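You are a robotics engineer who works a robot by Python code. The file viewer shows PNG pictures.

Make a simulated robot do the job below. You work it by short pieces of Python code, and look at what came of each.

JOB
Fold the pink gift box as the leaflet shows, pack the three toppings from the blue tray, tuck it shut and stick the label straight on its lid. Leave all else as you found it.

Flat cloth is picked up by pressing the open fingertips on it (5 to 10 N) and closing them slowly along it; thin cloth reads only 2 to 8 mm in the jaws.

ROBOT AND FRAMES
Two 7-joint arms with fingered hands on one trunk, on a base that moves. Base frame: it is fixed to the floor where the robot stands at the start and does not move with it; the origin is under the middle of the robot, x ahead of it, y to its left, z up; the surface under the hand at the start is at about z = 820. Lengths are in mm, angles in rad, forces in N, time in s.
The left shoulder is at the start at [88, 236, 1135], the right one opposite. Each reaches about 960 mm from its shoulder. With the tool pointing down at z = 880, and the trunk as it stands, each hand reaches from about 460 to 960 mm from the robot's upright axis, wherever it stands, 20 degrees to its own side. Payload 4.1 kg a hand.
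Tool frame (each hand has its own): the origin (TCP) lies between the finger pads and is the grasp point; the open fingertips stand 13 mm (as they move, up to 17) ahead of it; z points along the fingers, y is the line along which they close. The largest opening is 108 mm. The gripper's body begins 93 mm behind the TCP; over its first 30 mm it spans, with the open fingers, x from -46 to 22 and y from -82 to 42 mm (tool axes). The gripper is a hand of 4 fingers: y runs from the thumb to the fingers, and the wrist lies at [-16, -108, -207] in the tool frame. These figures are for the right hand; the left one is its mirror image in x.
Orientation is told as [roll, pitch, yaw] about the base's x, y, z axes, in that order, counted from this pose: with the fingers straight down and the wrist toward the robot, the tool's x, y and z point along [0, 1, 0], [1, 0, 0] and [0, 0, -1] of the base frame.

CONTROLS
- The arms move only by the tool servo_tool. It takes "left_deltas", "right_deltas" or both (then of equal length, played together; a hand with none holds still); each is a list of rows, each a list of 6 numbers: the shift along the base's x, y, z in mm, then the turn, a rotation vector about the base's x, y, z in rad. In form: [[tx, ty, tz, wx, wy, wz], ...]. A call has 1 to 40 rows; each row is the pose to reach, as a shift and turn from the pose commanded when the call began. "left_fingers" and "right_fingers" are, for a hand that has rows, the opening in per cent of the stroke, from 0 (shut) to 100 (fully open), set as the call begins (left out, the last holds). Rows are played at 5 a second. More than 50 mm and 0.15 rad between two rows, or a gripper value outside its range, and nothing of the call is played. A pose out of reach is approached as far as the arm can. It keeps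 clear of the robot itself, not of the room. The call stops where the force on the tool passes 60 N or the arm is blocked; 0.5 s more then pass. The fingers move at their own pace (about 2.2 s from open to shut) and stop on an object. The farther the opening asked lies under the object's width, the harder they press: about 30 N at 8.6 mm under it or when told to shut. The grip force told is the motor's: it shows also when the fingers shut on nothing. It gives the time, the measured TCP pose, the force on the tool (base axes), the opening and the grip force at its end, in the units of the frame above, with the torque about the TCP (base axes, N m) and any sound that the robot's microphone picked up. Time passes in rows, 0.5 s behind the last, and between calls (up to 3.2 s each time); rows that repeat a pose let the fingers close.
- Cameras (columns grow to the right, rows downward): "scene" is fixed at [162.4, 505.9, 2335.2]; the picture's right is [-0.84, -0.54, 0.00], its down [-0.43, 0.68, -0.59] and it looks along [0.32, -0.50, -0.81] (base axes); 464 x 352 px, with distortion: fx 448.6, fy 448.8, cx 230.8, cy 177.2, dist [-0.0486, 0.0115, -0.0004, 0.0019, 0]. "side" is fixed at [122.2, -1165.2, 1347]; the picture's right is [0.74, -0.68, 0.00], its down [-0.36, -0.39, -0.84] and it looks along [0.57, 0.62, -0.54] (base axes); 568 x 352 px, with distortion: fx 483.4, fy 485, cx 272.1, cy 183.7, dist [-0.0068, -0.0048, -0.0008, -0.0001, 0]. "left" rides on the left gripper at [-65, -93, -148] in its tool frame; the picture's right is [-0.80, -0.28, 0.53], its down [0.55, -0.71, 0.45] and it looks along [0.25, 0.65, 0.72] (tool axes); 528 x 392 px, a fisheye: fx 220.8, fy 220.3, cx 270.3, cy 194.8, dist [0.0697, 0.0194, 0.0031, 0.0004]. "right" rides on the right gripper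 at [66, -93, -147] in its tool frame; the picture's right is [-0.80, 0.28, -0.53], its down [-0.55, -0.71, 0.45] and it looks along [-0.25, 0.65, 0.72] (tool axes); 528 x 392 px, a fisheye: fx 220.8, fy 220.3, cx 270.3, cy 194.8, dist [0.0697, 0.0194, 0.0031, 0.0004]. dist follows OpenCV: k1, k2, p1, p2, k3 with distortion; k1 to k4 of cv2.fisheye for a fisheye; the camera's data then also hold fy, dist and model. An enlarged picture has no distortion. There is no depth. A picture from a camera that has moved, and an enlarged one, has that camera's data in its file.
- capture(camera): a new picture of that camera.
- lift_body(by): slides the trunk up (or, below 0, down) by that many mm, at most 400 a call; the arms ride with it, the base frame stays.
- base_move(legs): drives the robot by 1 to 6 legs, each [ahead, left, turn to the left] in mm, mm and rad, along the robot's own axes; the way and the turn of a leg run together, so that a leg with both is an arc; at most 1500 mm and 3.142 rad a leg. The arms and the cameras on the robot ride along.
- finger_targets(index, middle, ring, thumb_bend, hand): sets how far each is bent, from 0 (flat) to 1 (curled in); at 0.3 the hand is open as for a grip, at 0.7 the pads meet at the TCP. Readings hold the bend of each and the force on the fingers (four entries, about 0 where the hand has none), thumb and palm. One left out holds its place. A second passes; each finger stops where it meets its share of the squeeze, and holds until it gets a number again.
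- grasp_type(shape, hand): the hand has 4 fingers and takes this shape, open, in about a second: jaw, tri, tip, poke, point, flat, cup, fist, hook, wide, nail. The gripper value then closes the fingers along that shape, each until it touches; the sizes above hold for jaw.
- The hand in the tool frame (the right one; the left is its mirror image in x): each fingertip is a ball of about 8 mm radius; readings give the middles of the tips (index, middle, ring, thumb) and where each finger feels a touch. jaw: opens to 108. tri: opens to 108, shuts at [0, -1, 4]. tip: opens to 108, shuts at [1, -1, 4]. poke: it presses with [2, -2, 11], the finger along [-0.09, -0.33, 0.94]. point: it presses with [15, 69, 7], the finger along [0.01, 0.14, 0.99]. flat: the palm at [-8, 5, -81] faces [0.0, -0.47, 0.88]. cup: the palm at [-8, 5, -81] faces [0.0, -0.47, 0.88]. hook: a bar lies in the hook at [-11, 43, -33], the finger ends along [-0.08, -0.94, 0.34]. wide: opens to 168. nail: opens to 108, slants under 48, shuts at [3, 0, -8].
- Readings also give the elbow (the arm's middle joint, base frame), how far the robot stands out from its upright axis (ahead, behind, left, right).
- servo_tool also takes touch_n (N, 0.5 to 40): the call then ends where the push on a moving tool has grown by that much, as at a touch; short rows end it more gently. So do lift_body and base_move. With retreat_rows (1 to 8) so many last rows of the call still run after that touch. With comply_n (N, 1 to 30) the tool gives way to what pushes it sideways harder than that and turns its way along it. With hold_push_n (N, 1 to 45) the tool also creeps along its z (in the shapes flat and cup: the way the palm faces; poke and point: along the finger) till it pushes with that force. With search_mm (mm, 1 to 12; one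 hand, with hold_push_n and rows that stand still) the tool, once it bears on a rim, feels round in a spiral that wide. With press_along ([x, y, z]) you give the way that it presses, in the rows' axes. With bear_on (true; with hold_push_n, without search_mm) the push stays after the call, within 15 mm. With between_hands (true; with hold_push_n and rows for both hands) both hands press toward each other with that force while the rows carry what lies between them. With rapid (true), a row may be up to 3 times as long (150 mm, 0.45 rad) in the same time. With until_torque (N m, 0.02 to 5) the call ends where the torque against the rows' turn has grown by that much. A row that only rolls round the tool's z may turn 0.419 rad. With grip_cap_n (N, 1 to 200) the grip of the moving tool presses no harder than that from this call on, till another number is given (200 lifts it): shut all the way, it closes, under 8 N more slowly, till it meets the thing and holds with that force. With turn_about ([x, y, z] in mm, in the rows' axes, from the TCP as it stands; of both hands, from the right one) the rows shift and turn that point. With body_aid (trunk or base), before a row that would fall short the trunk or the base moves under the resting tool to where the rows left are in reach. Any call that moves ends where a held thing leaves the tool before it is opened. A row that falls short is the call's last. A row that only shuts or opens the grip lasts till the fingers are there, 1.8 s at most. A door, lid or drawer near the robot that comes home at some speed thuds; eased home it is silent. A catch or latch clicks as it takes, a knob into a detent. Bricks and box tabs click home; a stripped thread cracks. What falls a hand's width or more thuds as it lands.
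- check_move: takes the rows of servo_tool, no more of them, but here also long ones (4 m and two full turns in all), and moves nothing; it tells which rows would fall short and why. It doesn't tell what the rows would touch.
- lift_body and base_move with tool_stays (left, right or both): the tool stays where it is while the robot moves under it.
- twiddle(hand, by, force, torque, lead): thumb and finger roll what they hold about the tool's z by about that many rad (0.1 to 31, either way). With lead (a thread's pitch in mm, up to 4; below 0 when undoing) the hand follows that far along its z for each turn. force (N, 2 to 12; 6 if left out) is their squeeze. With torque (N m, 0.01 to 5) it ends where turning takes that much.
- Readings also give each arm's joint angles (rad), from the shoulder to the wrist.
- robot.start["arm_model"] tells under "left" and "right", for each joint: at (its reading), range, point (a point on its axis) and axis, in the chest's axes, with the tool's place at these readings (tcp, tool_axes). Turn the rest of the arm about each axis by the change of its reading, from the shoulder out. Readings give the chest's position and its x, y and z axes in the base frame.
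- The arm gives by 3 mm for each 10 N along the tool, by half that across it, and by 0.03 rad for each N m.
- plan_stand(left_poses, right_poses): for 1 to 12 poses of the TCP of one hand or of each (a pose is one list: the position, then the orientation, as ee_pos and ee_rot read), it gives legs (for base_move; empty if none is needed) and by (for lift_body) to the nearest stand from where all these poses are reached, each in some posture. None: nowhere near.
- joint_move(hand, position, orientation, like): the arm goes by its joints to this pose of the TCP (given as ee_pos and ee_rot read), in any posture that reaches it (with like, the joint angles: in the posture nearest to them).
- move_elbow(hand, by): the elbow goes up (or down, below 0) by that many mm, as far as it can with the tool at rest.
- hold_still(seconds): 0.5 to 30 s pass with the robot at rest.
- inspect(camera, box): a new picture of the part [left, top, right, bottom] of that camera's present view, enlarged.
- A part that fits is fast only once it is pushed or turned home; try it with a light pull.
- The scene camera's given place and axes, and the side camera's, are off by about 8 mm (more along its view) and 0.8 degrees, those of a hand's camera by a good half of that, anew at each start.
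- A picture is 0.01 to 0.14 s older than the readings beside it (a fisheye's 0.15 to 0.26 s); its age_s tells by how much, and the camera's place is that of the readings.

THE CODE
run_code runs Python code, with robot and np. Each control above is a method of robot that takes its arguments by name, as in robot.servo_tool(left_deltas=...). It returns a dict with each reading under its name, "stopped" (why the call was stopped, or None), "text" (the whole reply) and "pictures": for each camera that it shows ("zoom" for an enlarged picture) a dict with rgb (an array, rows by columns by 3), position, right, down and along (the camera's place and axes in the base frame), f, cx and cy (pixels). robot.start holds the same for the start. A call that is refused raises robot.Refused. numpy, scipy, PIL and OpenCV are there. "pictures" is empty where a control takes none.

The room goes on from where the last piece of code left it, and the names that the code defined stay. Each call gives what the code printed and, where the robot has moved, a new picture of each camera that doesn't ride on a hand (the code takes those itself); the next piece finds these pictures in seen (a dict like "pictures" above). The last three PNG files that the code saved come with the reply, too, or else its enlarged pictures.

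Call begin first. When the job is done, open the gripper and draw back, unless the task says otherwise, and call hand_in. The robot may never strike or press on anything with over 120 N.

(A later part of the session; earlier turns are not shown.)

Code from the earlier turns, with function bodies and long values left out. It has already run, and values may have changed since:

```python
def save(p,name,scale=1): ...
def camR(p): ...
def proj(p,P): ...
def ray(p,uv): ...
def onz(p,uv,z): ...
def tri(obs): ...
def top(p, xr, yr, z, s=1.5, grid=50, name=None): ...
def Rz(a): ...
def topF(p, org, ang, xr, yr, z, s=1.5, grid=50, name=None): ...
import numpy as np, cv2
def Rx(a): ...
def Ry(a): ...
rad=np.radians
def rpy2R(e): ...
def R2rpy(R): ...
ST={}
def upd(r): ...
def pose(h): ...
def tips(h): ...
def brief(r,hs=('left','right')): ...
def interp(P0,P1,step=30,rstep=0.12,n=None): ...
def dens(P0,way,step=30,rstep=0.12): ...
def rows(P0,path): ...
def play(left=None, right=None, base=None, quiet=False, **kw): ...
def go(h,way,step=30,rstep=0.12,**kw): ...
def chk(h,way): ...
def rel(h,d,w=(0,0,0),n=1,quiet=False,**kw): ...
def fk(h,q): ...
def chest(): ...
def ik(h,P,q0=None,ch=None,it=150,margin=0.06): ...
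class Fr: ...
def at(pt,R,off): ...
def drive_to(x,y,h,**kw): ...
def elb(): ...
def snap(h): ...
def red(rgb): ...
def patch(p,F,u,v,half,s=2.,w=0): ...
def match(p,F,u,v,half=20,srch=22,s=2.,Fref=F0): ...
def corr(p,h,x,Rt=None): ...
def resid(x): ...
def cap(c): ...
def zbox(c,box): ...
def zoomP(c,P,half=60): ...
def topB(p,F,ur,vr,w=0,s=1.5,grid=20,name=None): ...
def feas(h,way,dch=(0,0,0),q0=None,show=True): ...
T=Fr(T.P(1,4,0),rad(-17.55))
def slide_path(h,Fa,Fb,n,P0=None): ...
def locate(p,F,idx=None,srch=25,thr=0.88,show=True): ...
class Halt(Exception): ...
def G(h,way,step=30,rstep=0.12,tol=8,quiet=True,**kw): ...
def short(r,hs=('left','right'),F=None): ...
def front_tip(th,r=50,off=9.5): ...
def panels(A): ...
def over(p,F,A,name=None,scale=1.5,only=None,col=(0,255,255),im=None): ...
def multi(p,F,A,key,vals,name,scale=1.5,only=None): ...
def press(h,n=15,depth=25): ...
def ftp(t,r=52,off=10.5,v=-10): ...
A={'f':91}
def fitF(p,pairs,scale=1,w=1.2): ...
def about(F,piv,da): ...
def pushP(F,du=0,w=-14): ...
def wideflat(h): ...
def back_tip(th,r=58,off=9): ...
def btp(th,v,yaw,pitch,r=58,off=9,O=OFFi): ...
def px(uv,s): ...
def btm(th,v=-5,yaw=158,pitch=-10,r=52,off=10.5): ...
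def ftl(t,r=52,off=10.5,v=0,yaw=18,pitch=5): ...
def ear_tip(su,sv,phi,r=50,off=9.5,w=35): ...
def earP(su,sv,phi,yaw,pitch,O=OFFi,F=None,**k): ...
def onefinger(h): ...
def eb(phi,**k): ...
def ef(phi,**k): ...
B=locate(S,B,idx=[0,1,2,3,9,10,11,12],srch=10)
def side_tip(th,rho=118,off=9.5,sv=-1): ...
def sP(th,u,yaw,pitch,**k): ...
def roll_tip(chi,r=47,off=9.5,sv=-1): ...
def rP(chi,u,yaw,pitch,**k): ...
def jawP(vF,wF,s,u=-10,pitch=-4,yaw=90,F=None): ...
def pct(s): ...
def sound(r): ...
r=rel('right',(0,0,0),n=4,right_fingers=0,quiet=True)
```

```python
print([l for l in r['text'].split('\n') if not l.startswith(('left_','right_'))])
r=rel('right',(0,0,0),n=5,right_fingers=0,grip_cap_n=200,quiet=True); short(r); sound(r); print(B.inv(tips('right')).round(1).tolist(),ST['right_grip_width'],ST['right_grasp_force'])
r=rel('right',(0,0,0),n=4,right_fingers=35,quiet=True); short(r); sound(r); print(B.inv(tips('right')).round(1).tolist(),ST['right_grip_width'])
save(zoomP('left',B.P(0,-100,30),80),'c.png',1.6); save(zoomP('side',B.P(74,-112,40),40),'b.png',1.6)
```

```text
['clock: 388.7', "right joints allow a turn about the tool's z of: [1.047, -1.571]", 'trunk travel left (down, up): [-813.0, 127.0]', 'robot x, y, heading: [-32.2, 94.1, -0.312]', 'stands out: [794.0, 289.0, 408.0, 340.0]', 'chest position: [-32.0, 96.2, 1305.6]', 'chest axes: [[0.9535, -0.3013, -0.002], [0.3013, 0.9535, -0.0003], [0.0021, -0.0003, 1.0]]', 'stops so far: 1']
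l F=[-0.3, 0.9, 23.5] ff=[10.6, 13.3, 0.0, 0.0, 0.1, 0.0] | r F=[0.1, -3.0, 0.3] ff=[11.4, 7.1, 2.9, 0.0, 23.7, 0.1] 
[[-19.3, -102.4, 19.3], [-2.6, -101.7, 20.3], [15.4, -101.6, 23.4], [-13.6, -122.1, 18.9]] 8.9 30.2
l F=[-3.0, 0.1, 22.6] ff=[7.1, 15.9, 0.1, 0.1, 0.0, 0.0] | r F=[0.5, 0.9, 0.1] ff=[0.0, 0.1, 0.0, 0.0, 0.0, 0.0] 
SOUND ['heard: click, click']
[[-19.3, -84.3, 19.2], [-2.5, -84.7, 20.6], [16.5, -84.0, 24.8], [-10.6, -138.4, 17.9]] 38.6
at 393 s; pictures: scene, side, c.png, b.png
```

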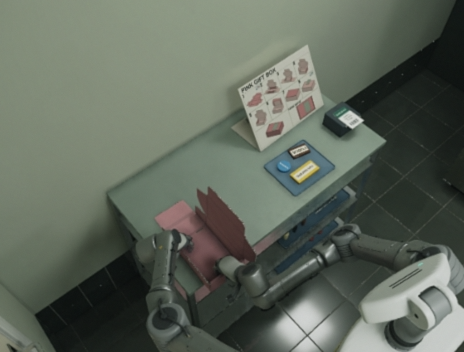

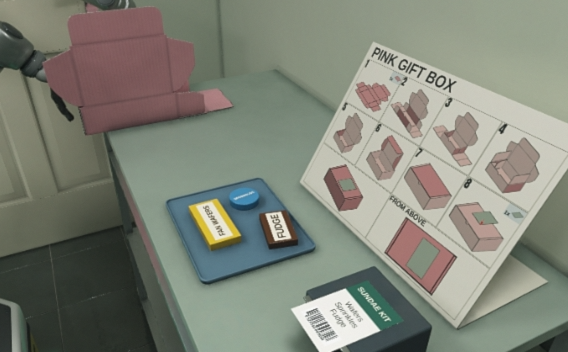

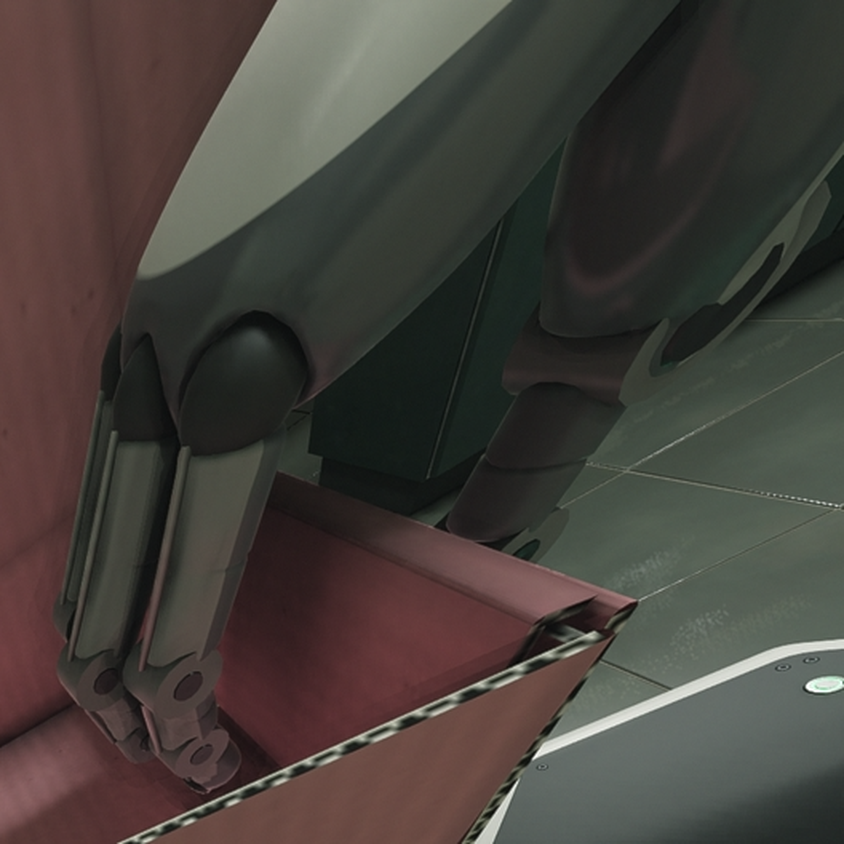

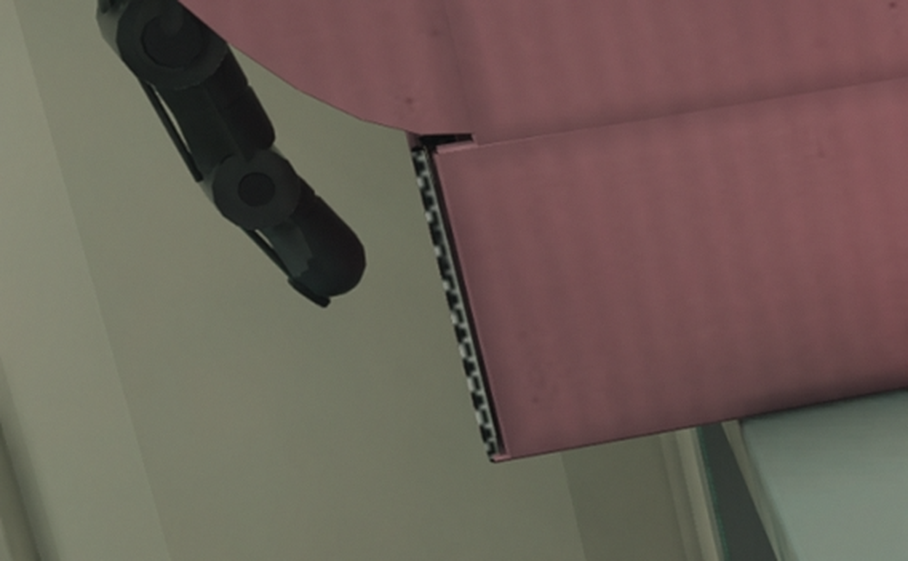

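```python
A.update(sr=90,tr=90,ir=90,efr=90,ebr=90,f=89,b=90)
r=rel('right',(0,0,100),n=5,quiet=True); short(r)
rel('left',(0,0,30),n=3,quiet=True)
G('left',[(B.P(-80,55,140),B.ori(15,3)),(B.P(-190,20,170),B.ori(35,0))],step=25,tol=12)
S=zoomP('scene',B.P(0,-30,60),70); over(S,B,A,'a.png',2)
p=T.P(-570,-250,0); drive_to(p[0],p[1],T.a,tool_stays='both'); print(elb(), B.inv(pose('right')[0]).round(),B.inv(pose('left')[0]).round())
save(zoomP('left',B.P(0,-100,20),60),'b.png',1.6)
```

```text
l F=[1.8, 2.2, 21.0] ff=[9.8, 11.1, 0.0, 0.1, 0.1, 0.0] | r F=[0.8, 0.5, 0.2] ff=[0.1, 0.0, 0.0, 0.1, 0.0, 0.0] 
None [-12.8, 19.4, -0.303] [730.0, 289.0, 622.0, 310.0]
elbows T: L[-249.0, 294.0, 504.0] R[-216.0, -468.0, 226.0] [ -10. -110.  123.] [-190.   17.  172.]
at 402 s; pictures: scene, side, a.png, b.png
```

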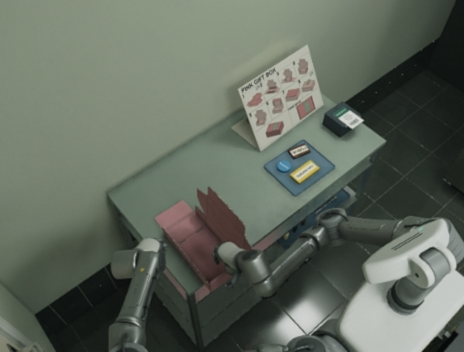

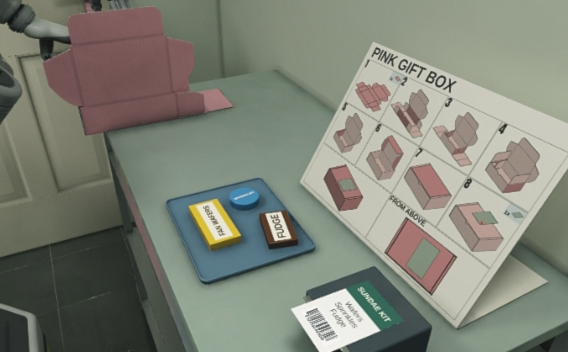

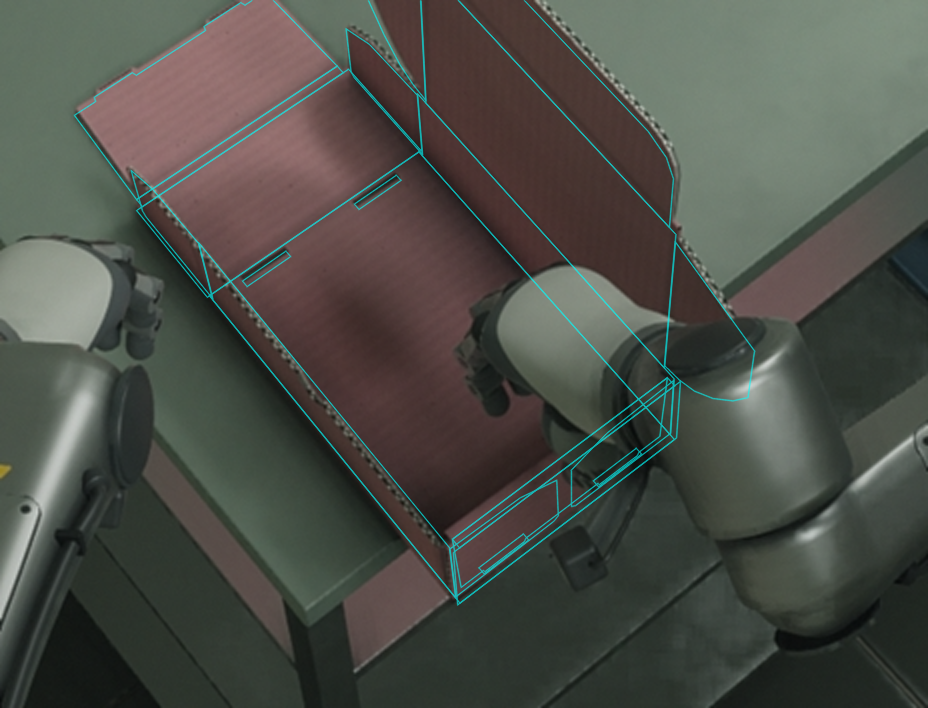

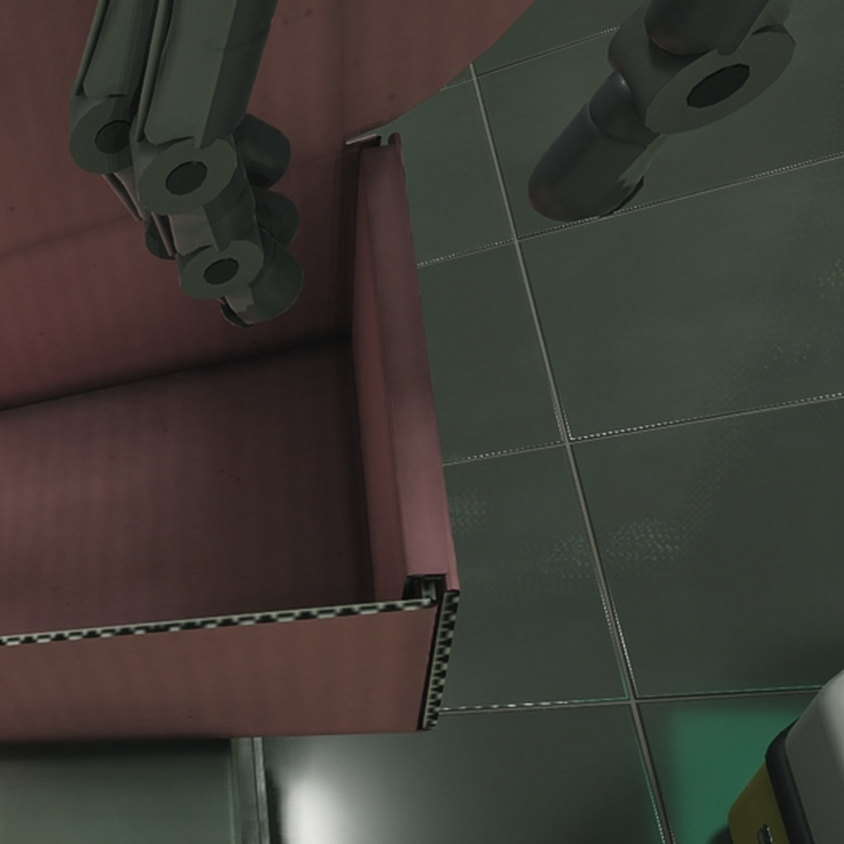

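```python
B=locate(S,B,idx=[0,1,9,11],srch=10)
Rg=B.ori(90,0)
Bm=Fr(T.P(100,-230,0),T.a-rad(60)); Bn=Fr(T.P(118,-270,0),T.a+rad(10))
P0=(B.P(-12,-111,34),Rg)
pth=slide_path('right',B,Bm,16,P0); pth+=slide_path('right',Bm,Bn,26,pth[-1]); feas('right',[P0,pth[15],pth[30],pth[-1]])
G('right',(B.P(-12,-111,120),Rg),tol=12)
r=G('right',P0,step=12,touch_n=3); short(r)
r=rel('right',(0,0,0),n=5,right_fingers=0,grip_cap_n=28,quiet=True); short(r); print(ST['right_grip_width'])
r=play(right=pth[:16],quiet=True); short(r); sound(r)
S=zoomP('scene',Bm.P(0,0,60),90); over(S,Bm,A,'a.png',2)
```

```text
n 3 med res 0.3 T: [  66.3 -142.6    0. ] ang -92.25
  r [-44.0, -126.0, 34.0] err 0 elbow [-230.0, -466.0, 207.0] wrist [-153.0, -138.0, 241.0] q [0.74, 0.12, -1.32, 1.64, 0.08, -1.63, 1.56]
  r [-2.0, -275.0, 34.0] err 0 elbow [-222.0, -654.0, 273.0] wrist [-88.0, -343.0, 241.0] q [0.77, 0.64, -1.33, 1.9, 0.33, -1.05, 1.06]
  r [62.0, -354.0, 34.0] err 0 elbow [-151.0, -666.0, 439.0] wrist [41.0, -461.0, 241.0] q [1.25, 0.81, -1.77, 1.65, 1.49, -0.33, -0.16]
  r [125.0, -381.0, 34.0] err 0 elbow [-132.0, -592.0, 386.0] wrist [160.0, -485.0, 241.0] q [1.17, 0.57, -1.34, 0.97, 2.11, -1.05, -1.41]
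l F=[-1.4, -0.5, 0.4] ff=[0.1, 0.0, 0.0, 0.0, 0.0, 0.0] | r F=[0.9, -0.5, 0.1] ff=[0.0, 0.0, 0.1, 0.1, 0.0, 0.0] 
l F=[-0.5, 0.1, 0.7] ff=[0.1, 0.1, 0.1, 0.0, 0.0, 0.1] | r F=[-0.0, 0.6, 0.6] ff=[15.8, 6.2, 2.9, 0.1, 24.9, 0.0] 
3.3
l F=[-0.3, 0.2, 0.3] ff=[0.0, 0.0, 0.0, 0.0, 0.1, 0.0] | r F=[-0.1, -0.3, 1.9] ff=[16.1, 6.9, 4.1, 0.0, 27.1, 0.0]
at 413 s; pictures: scene, side, a.png
```

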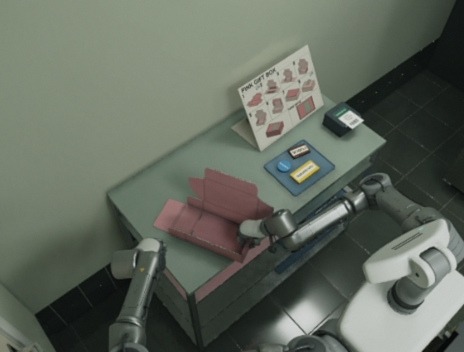

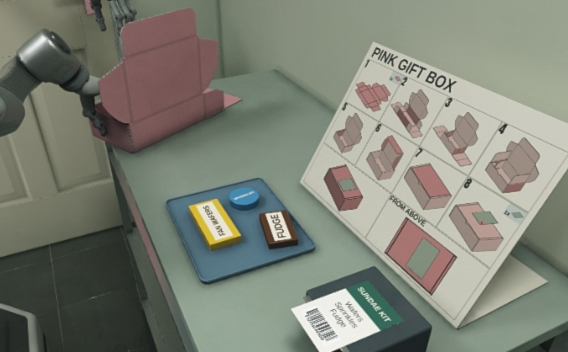

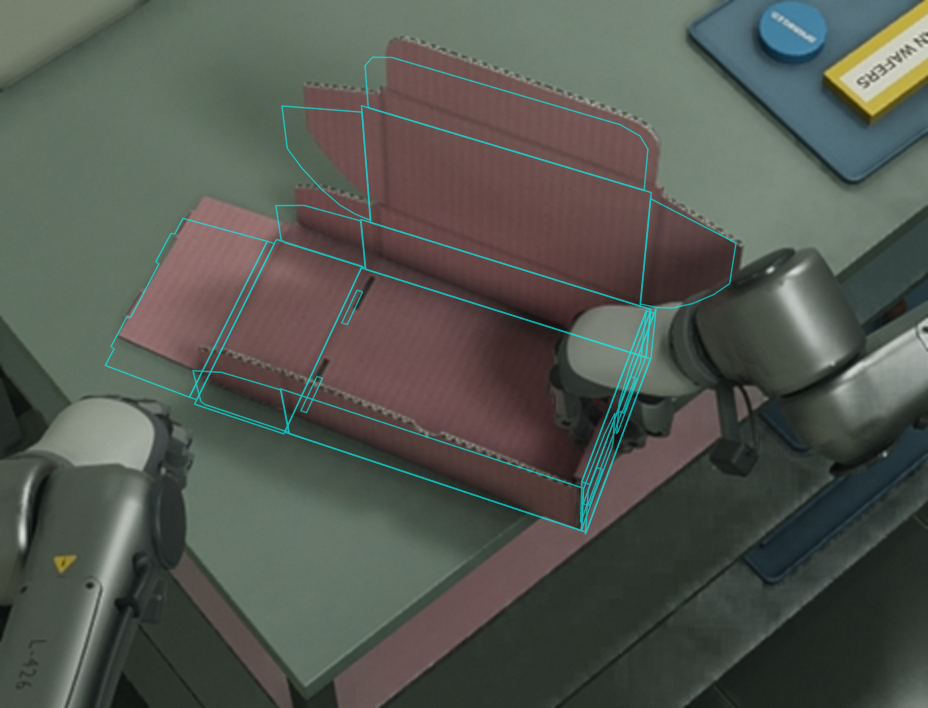

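```python
r=play(right=slide_path('right',Bm,Bn,28),quiet=True); short(r); sound(r); print(elb(),'out of reach' in r['text'])
r=rel('right',(0,0,0),n=4,right_fingers=35,quiet=True)
r=rel('right',(0,0,105),n=6,quiet=True); short(r)
S=zoomP('scene',Bn.P(0,30,60),90); over(S,Bn,A,'a.png',2)
```

```text
l F=[0.3, -0.3, -0.2] ff=[0.0, 0.1, 0.0, 0.0, 0.1, 0.0] | r F=[-0.8, -1.9, 5.4] ff=[19.0, 6.6, 2.5, 0.0, 28.2, 0.1] 
elbows T: L[-252.0, 294.0, 507.0] R[-136.0, -604.0, 382.0] False
l F=[0.4, -1.0, 0.5] ff=[0.1, 0.0, 0.0, 0.0, 0.0, 0.0] | r F=[-1.1, 0.0, 0.2] ff=[0.0, 0.0, 0.0, 0.1, 0.0, 0.1]
at 424 s; pictures: scene, side, a.png
```

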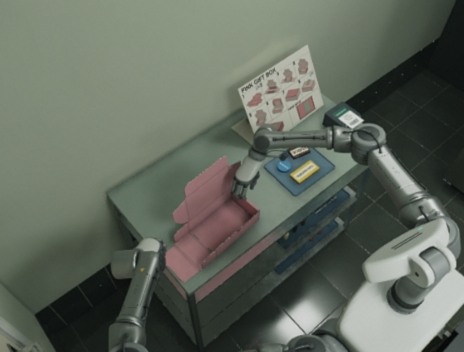

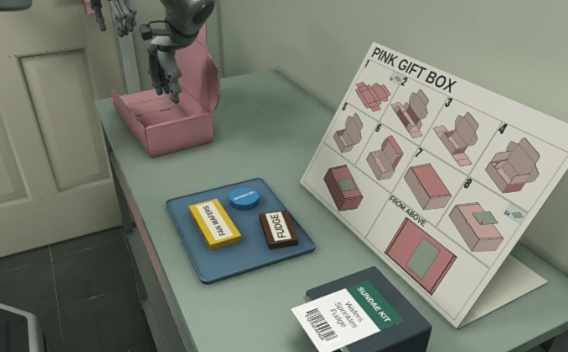

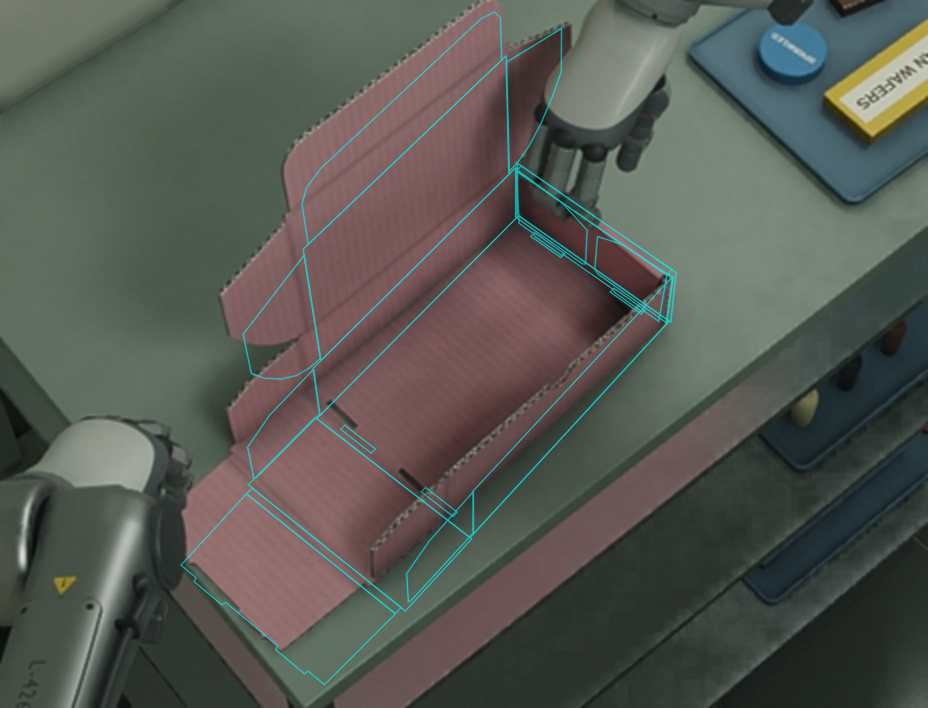

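```python
B=fitF(S,[((39.5,109.7),(342,414)),((-39.5,109.7),(413,481)),((-69,264),(283,648))],2)
B=locate(S,B,idx=[0,1,9,11],srch=10)
Rg=B.ori(0,0); P0=(B.P(-75,-35,36),Rg)
Bn=Fr(T.P(78,-272,0),T.a+rad(95))
pth=slide_path('right',B,Bn,38,P0)
way=[(B.P(-60,-100,150),B.ori(55)),(B.P(-75,-35,140),Rg)]
feas('right',way+[P0,pth[12],pth[25],pth[-1]])
G('right',way,step=25,tol=12)
G('right',(B.P(-75,-35,110),Rg),tol=8); print(B.inv(tips('right')).round(1))
r=G('right',P0,step=12,touch_n=3); short(r)
r=rel('right',(0,0,0),n=5,right_fingers=0,grip_cap_n=28,quiet=True); short(r); print(ST['right_grip_width'])
Bm=Fr(B.o+(Bn.o-B.o)*0.5,(B.a+Bn.a)/2)
r=play(right=slide_path('right',B,Bm,19),quiet=True); short(r); sound(r)
S=zoomP('scene',Bm.P(0,30,60),90); over(S,Bm,A,'a.png',2)
```

```text
res 1.9 T [ 132.4 -272.     0. ] 4.6
n 2 med res 0.24 T: [ 129.9 -271.2    0. ] ang 3.99
  r [77.0, -375.0, 150.0] err 0 elbow [-169.0, -706.0, 511.0] wrist [35.0, -476.0, 357.0] q [1.4, 0.99, -1.75, 1.86, 1.28, -0.42, 0.28]
  r [57.0, -311.0, 140.0] err 0 elbow [-153.0, -656.0, 398.0] wrist [-49.0, -335.0, 347.0] q [1.14, 0.75, -1.48, 1.98, 0.53, -1.29, 1.61]
  r [57.0, -311.0, 36.0] err 0 elbow [-169.0, -639.0, 337.0] wrist [-49.0, -335.0, 243.0] q [1.01, 0.65, -1.56, 1.78, 0.35, -1.16, 1.64]
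  r [71.0, -343.0, 36.0] err 0 elbow [-170.0, -680.0, 390.0] wrist [-8.0, -419.0, 243.0] q [1.1, 0.8, -1.69, 1.73, 0.48, -0.6, 1.17]
  r [96.0, -354.0, 36.0] err 1 elbow [-115.0, -602.0, 497.0] wrist [67.0, -460.0, 243.0] q [1.51, 0.67, -2.3, 1.51, 0.96, 0.13, 0.68]
  r [119.0, -344.0, 36.0] err 0 elbow [-102.0, -539.0, 460.0] wrist [145.0, -450.0, 243.0] q [1.48, 0.46, -2.51, 0.97, 0.43, 0.78, 0.97]
[[ -47.5  -28.1  106.2]
 [ -48.1  -43.9  106.2]
 [ -47.2  -62.3  109.1]
 [-102.8  -38.1  106.9]]
l F=[-0.2, 0.3, 0.0] ff=[0.1, 0.0, 0.0, 0.1, 0.0, 0.0] | r F=[-0.4, 0.1, -0.2] ff=[0.0, 0.0, 0.0, 0.1, 0.0, 0.0] 
l F=[-0.1, -0.4, 0.2] ff=[0.0, 0.0, 0.0, 0.0, 0.0, 0.0] | r F=[-0.3, 0.1, 0.2] ff=[15.1, 6.2, 3.5, 0.0, 25.3, 0.0] 
0.1
l F=[0.3, -0.1, 0.0] ff=[0.0, 0.0, 0.0, 0.0, 0.1, 0.0] | r F=[0.2, -0.8, 0.1] ff=[17.6, 5.2, 2.7, 0.0, 25.6, 0.0]
at 440 s; pictures: scene, side, a.png
```

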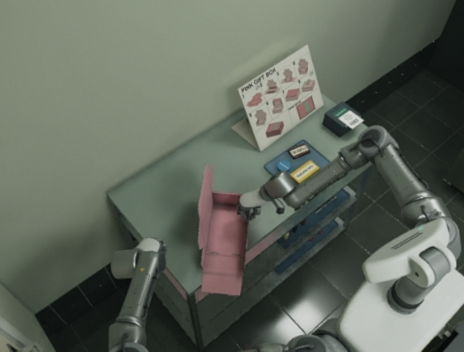

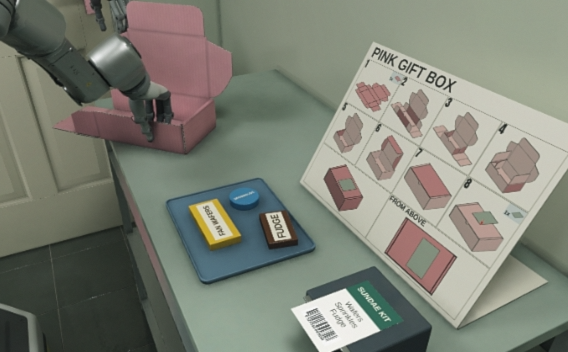

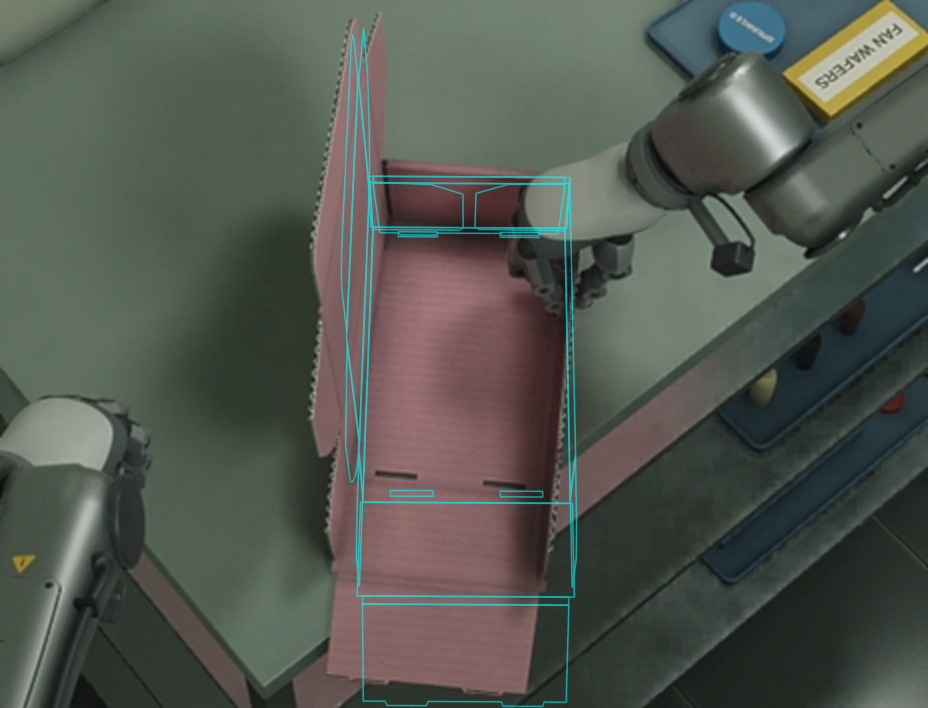

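```python
Bn=Fr(T.P(66,-272,0),T.a+rad(95))
r=play(right=slide_path('right',Bm,Bn,26),quiet=True); brief(r,('right',)); sound(r); print(elb(),ST['right_joint angles'])
S=zoomP('scene',Bn.P(0,30,60),90); over(S,Bn,A,'a.png',2)
```

```text
t=446.8 stop=None
 r p=[606.0, -275.5, 856.1] rpy=[0.2, 0.0, 77.3] F=[0.0, 0.7, -0.7] M=[0.07, -0.06, -0.05] w=0.1 ff=[17.4, 5.4, 3.1, 0.0, 25.6, 0.0]
  right_touch: [[9.5, 0.6, 5.4], [-9.1, -1.8, 2.6], [-25.9, -3.0, 0.2], [0.0, -4.0, 3.4]]
  right joints allow a turn about the tool's z of: [3.84, -0.524]
  stops so far: 1
elbows T: L[-253.0, 290.0, 506.0] R[-108.0, -561.0, 466.0] [1.466, 0.524, -2.405, 1.051, 0.297, 0.714, 1.025]
at 447 s; pictures: scene, side, a.png
```

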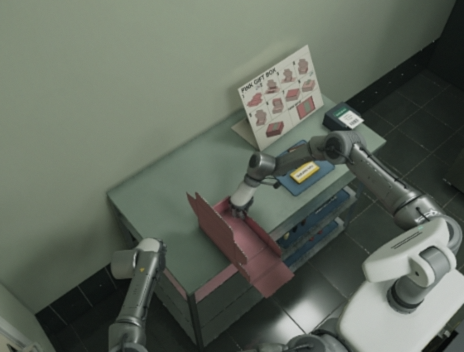

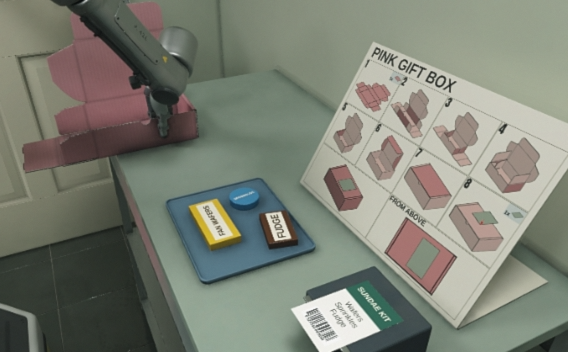

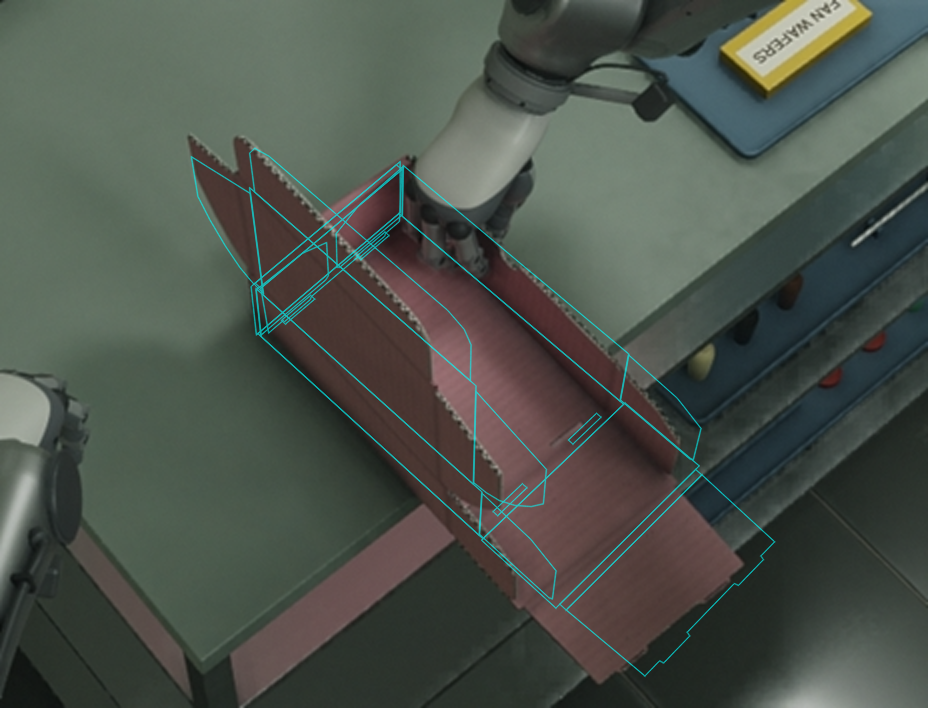

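```python
rel('right',(0,0,0),n=4,right_fingers=55,quiet=True)
r=rel('right',(0,0,100),n=6,quiet=True); short(r)
p=T.P(-618,-236,0); drive_to(p[0],p[1],T.a,tool_stays='right'); print(elb())
S=zoomP('scene',Bn.P(0,60,40),70); B=locate(S,Fr(Bn.P(5,-2,0),Bn.a-rad(5.5)),idx=[1,9,11],srch=20,thr=0.85)
A.update(b=88,f=88,lid=-1)
over(S,B,A,'a.png',2); over(cap('right'),B,A,'b.png',2); over(zoomP('side',B.P(0,60,60),100),B,A,'c.png',1.6)
```

```text
l F=[0.3, -0.9, -0.4] ff=[0.0, 0.1, 0.0, 0.0, 0.0, 0.1] | r F=[0.7, -0.2, 0.4] ff=[0.1, 0.0, 0.1, 0.0, 0.0, 0.0] 
None [-52.3, 44.8, -0.307] [800.0, 289.0, 621.0, 403.0]
elbows T: L[-295.0, 306.0, 505.0] R[-155.0, -561.0, 496.0]
n 2 med res 0.05 T: [  74.8 -265.9    0. ] ang 90.05
at 453 s; pictures: scene, side, a.png, b.png, c.png
```

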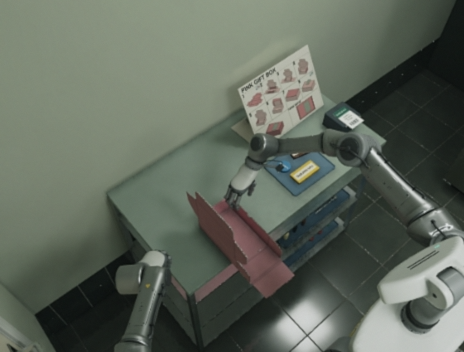

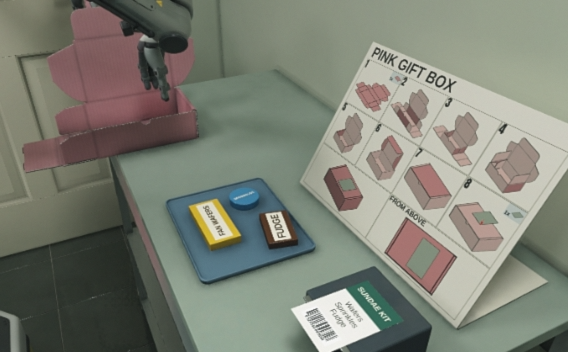

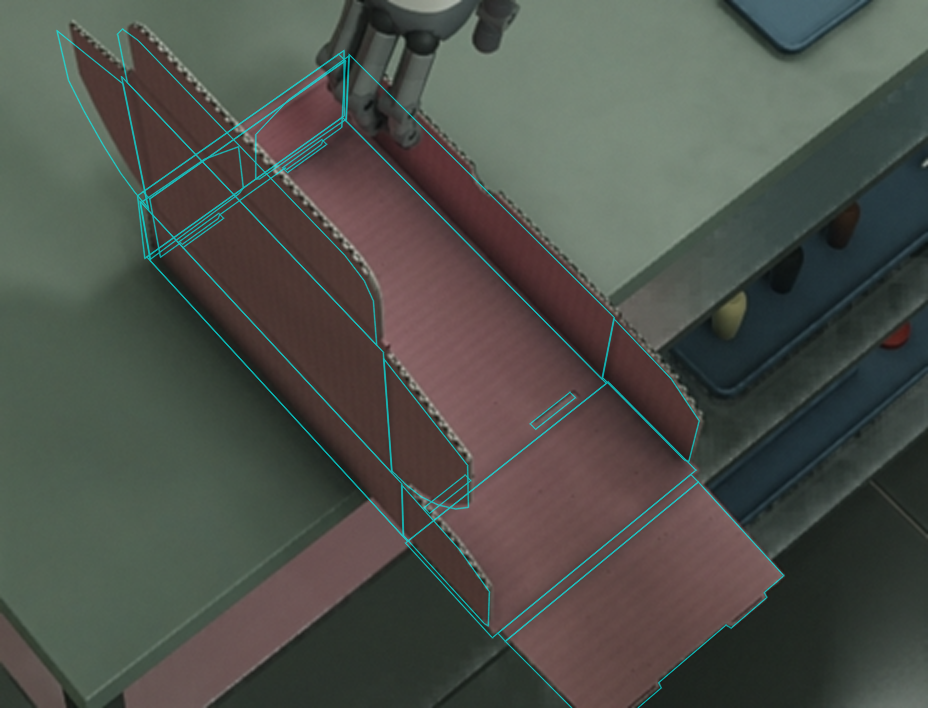

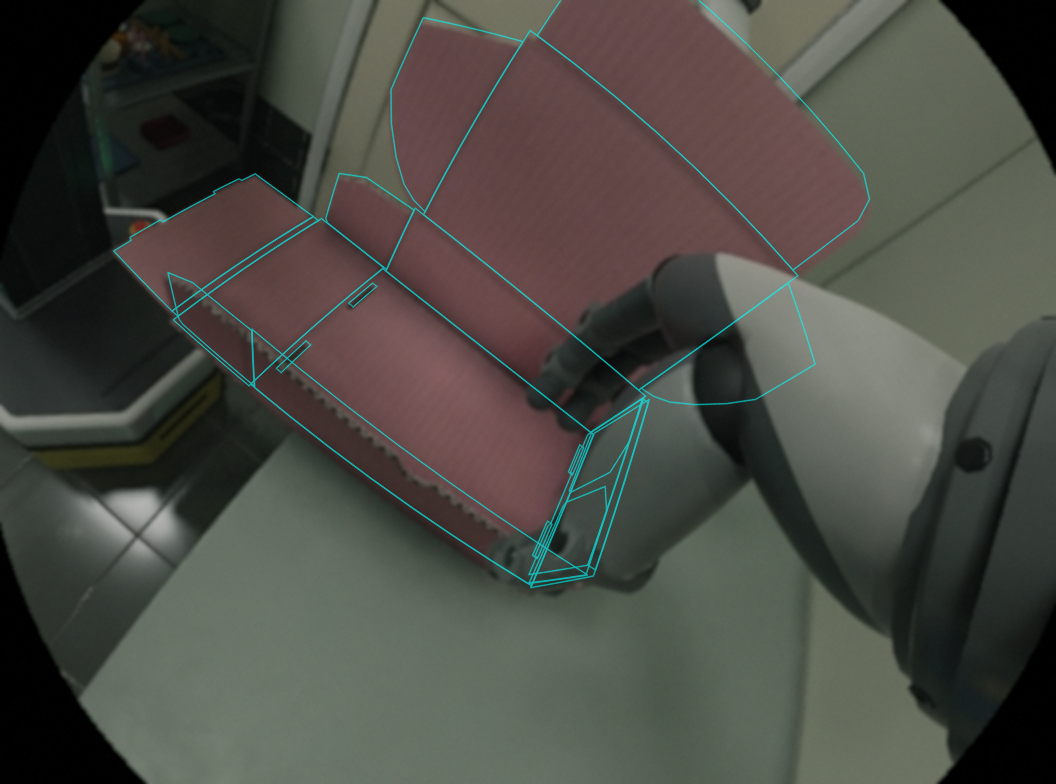

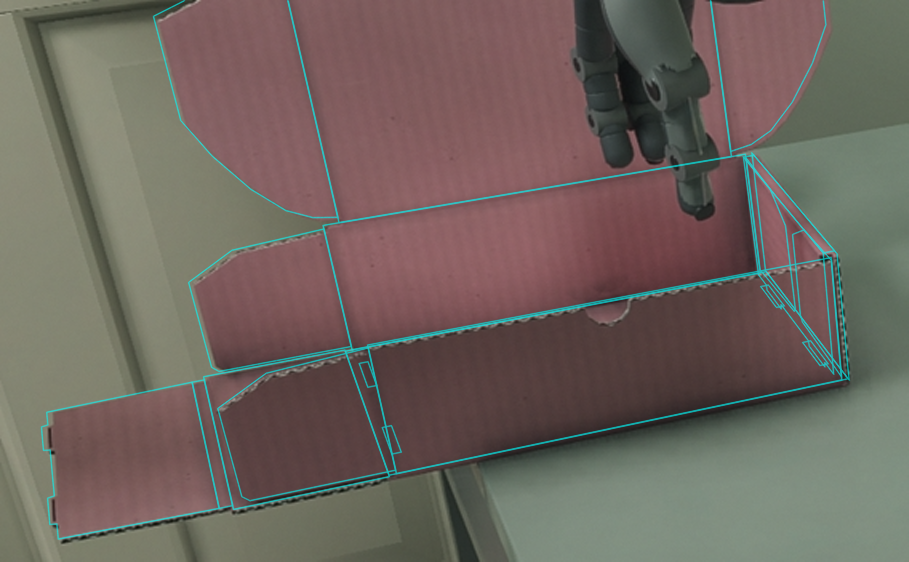

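```python
B=about(B,B.P(0,200,0),rad(-0.8))
class Mir:
    def __init__(s,F): s.F=F; s.R=F.R@np.diag([1,-1,1.]); s.o=F.o; s.a=F.a
    def P(s,u,v,w): return s.F.P(u,-v,w)
    def ori(s,yaw=0,pitch=0,roll=0): return s.F.ori(-yaw,pitch,-roll)
    def inv(s,p): return s.F.inv(p)*np.array([1,-1,1])
M=Mir(B); OFF1L=(-13,104,-25)
Rh=M.ori(15,3)
way=[(M.P(-78,46,130),Rh),(M.P(-78,46,30),Rh)]; feas('right',way)
G('right',way[0],right_fingers=60,tol=12); G('right',(M.P(-78,46,105),Rh),tol=8); print(M.inv(tips('right')).round(1))
G('right',way[1],step=15,touch_n=3); print(M.inv(tips('right')).round(1))
press('right',20); print(M.inv(tips('right')).round(1),ST.get('right_touch'))
onefinger('left')
def ebM(phi,**k):
    yaw=np.interp(phi,[0,60,90,134],[135,102,87,72]); return earP(1,-1,phi,yaw,0,OFF1L,F=M,w=38,**k)
def efM(phi,**k):
    yaw=np.interp(phi,[0,60,134],[96,104,108]); k.setdefault('r',np.interp(phi,[0,45,134],[55,50,48])); return earP(-1,-1,phi,yaw,0,OFF1L,F=M,w=36,**k)
way=[at(M.P(170,-150,150),M.ori(135,-5),OFF1L),at(M.P(125,-190,60),M.ori(135,0),OFF1L),ebM(0,off=24,r=52)]
feas('left',way+[ebM(60),ebM(134)]); print(M.inv(tips('left')).round())
```

```text
r [120.0, -347.0, 130.0] err 0 elbow [-154.0, -568.0, 517.0] wrist [109.0, -445.0, 342.0] q [1.55, 0.63, -2.28, 1.04, 0.05, 0.62, 1.54]
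  r [120.0, -347.0, 30.0] err 0 elbow [-158.0, -544.0, 426.0] wrist [109.0, -445.0, 242.0] q [1.35, 0.5, -2.26, 0.8, 0.1, 0.64, 1.43]
[[ -36.6   49.9   97.8]
 [ -40.    66.9   98. ]
 [ -44.3   84.8  101.7]
 [-116.7   41.5  102.2]]
[[ -37.    45.3   23.4]
 [ -40.4   62.3   23.7]
 [ -44.6   80.2   27.5]
 [-118.7   37.4   29. ]]
l F=[0.7, 0.1, -0.2] ff=[0.0, 0.1, 0.0, 0.0, 0.0, 0.1] | r F=[-2.2, 4.1, 18.2] ff=[13.2, 5.7, 0.0, 0.0, 0.0, 0.0] 
[[ -36.    46.4   10.3]
 [ -42.    65.2   10.5]
 [ -43.2   82.1   14.7]
 [-117.3   39.3   13.9]] [[12.8, 43.1, 13.0], [-10.1, 37.3, 13.6], None, None]
[[-12.0, 102.9, -25.1], [10.6, -7.3, -61.0], [27.0, -9.8, -67.9], [-11.4, 33.8, -28.6]] [0.0, 0.99, 1.0, 0.99]
  l [-134.0, -15.0, 116.0] err 0 elbow [-392.0, 353.0, 422.0] wrist [-211.0, 86.0, 313.0] q [0.66, 1.32, -1.33, 2.29, 0.42, -0.57, 0.8]
  l [-177.0, -58.0, 35.0] err 0 elbow [-385.0, 322.0, 342.0] wrist [-241.0, 31.0, 242.0] q [0.55, 1.11, -1.38, 2.23, 0.25, -0.73, 0.84]
  l [-152.0, -84.0, 13.0] err 0 elbow [-362.0, 296.0, 317.0] wrist [-216.0, 4.0, 220.0] q [0.58, 1.0, -1.39, 2.13, 0.27, -0.74, 0.83]
  l [-170.0, -195.0, 13.0] err 0 elbow [-371.0, 166.0, 190.0] wrist [-272.0, -155.0, 220.0] q [0.44, 0.54, -1.3, 2.08, -0.06, -1.43, 1.28]
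  l [-113.0, -254.0, 13.0] err 0 elbow [-352.0, 35.0, 162.0] wrist [-221.0, -271.0, 220.0] q [0.49, 0.19, -1.19, 1.75, -0.13, -1.74, 1.57]
[[237.  10. 197.]
 [340. -34. 233.]
 [352. -22. 239.]
 [294. -29. 200.]]
at 467 s; pictures: scene, side
```

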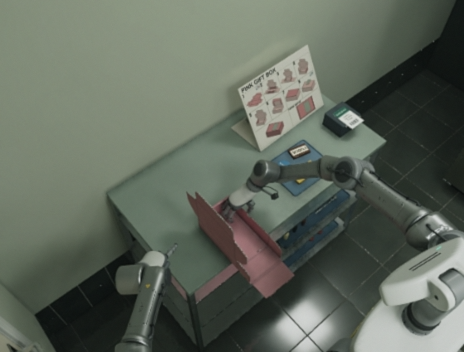

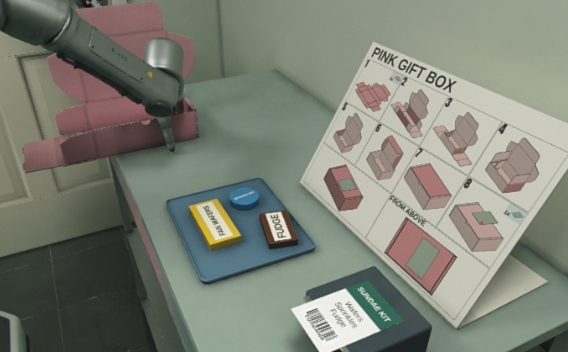

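```python
G('left',way,step=22,tol=12); print(elb(), M.inv(tips('left'))[0].round(1))
for seg in([0,15,30],[45,60],[75,90],[105,120,131]):
    r=G('left',[ebM(p) for p in seg],step=6,rstep=0.06,tol=12); short(r); print(seg[-1],r.get('left_touch'),M.inv(tips('left'))[0].round(1),np.round(ear_tip(1,-1,seg[-1]),1))
multi(cap('right'),B,A,'ebl',[120,130,140],'a.png',2)
r=G('left',[ebM(p) for p in(120,105,90)]+[ebM(75,off=25),at(M.P(10,-190,60),M.ori(95,0),OFF1L)],step=8,rstep=0.06,tol=12); short(r)
multi(cap('right'),B,A,'ebl',[80,90,100],'b.png',2); multi(cap('left'),B,A,'ebl',[80,90,100],'c.png',2)
```

```text
elbows T: L[-370.0, 294.0, 306.0] R[-168.0, -544.0, 402.0] [ 100.1 -167.    32.7]
l F=[1.0, 1.6, 0.5] ff=[1.2, 0.0, 0.0, 0.1, 0.0, 0.0] | r F=[0.4, 1.1, 18.0] ff=[5.8, 12.8, 0.0, 0.0, 0.1, 0.0] 
30 [[-15.7, 112.3, -24.9], None, None, None] [  57.4 -162.4   40.7] [  57.7 -161.1   35. ]
l F=[0.5, 1.7, -0.4] ff=[0.9, 0.0, 0.1, 0.1, 0.0, 0.1] | r F=[0.9, 1.2, 18.8] ff=[2.4, 16.8, 0.0, 0.0, 0.0, 0.0] 
60 [[-16.9, 110.0, -23.3], None, None, None] [  39.2 -149.    36.8] [  35.9 -146.2   35. ]
l F=[-0.2, 1.0, 0.1] ff=[0.8, 0.1, 0.0, 0.0, 0.0, 0.0] | r F=[-0.9, 1.0, 19.6] ff=[8.7, 11.2, 0.0, 0.1, 0.1, 0.1] 
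90 [[-14.1, 106.0, -17.4], None, None, None] [  27.1 -128.3   31.6] [  24.5 -122.5   35. ]
l F=[-1.6, 1.9, -1.5] ff=[1.3, 0.1, 0.0, 0.1, 0.0, 0.1] | r F=[-0.8, 0.8, 20.0] ff=[8.9, 11.7, 0.1, 0.0, 0.1, 0.0] 
131 [[-4.3, 108.2, -21.1], None, None, None] [ 33.6 -93.1  33. ] [ 30.5 -87.4  35. ]
l F=[-0.5, 0.3, 0.1] ff=[0.0, 0.0, 0.0, 0.0, 0.0, 0.0] | r F=[1.5, -0.9, 19.8] ff=[9.9, 9.7, 0.1, 0.0, 0.0, 0.0]
at 486 s; pictures: scene, side, a.png, b.png, c.png
```

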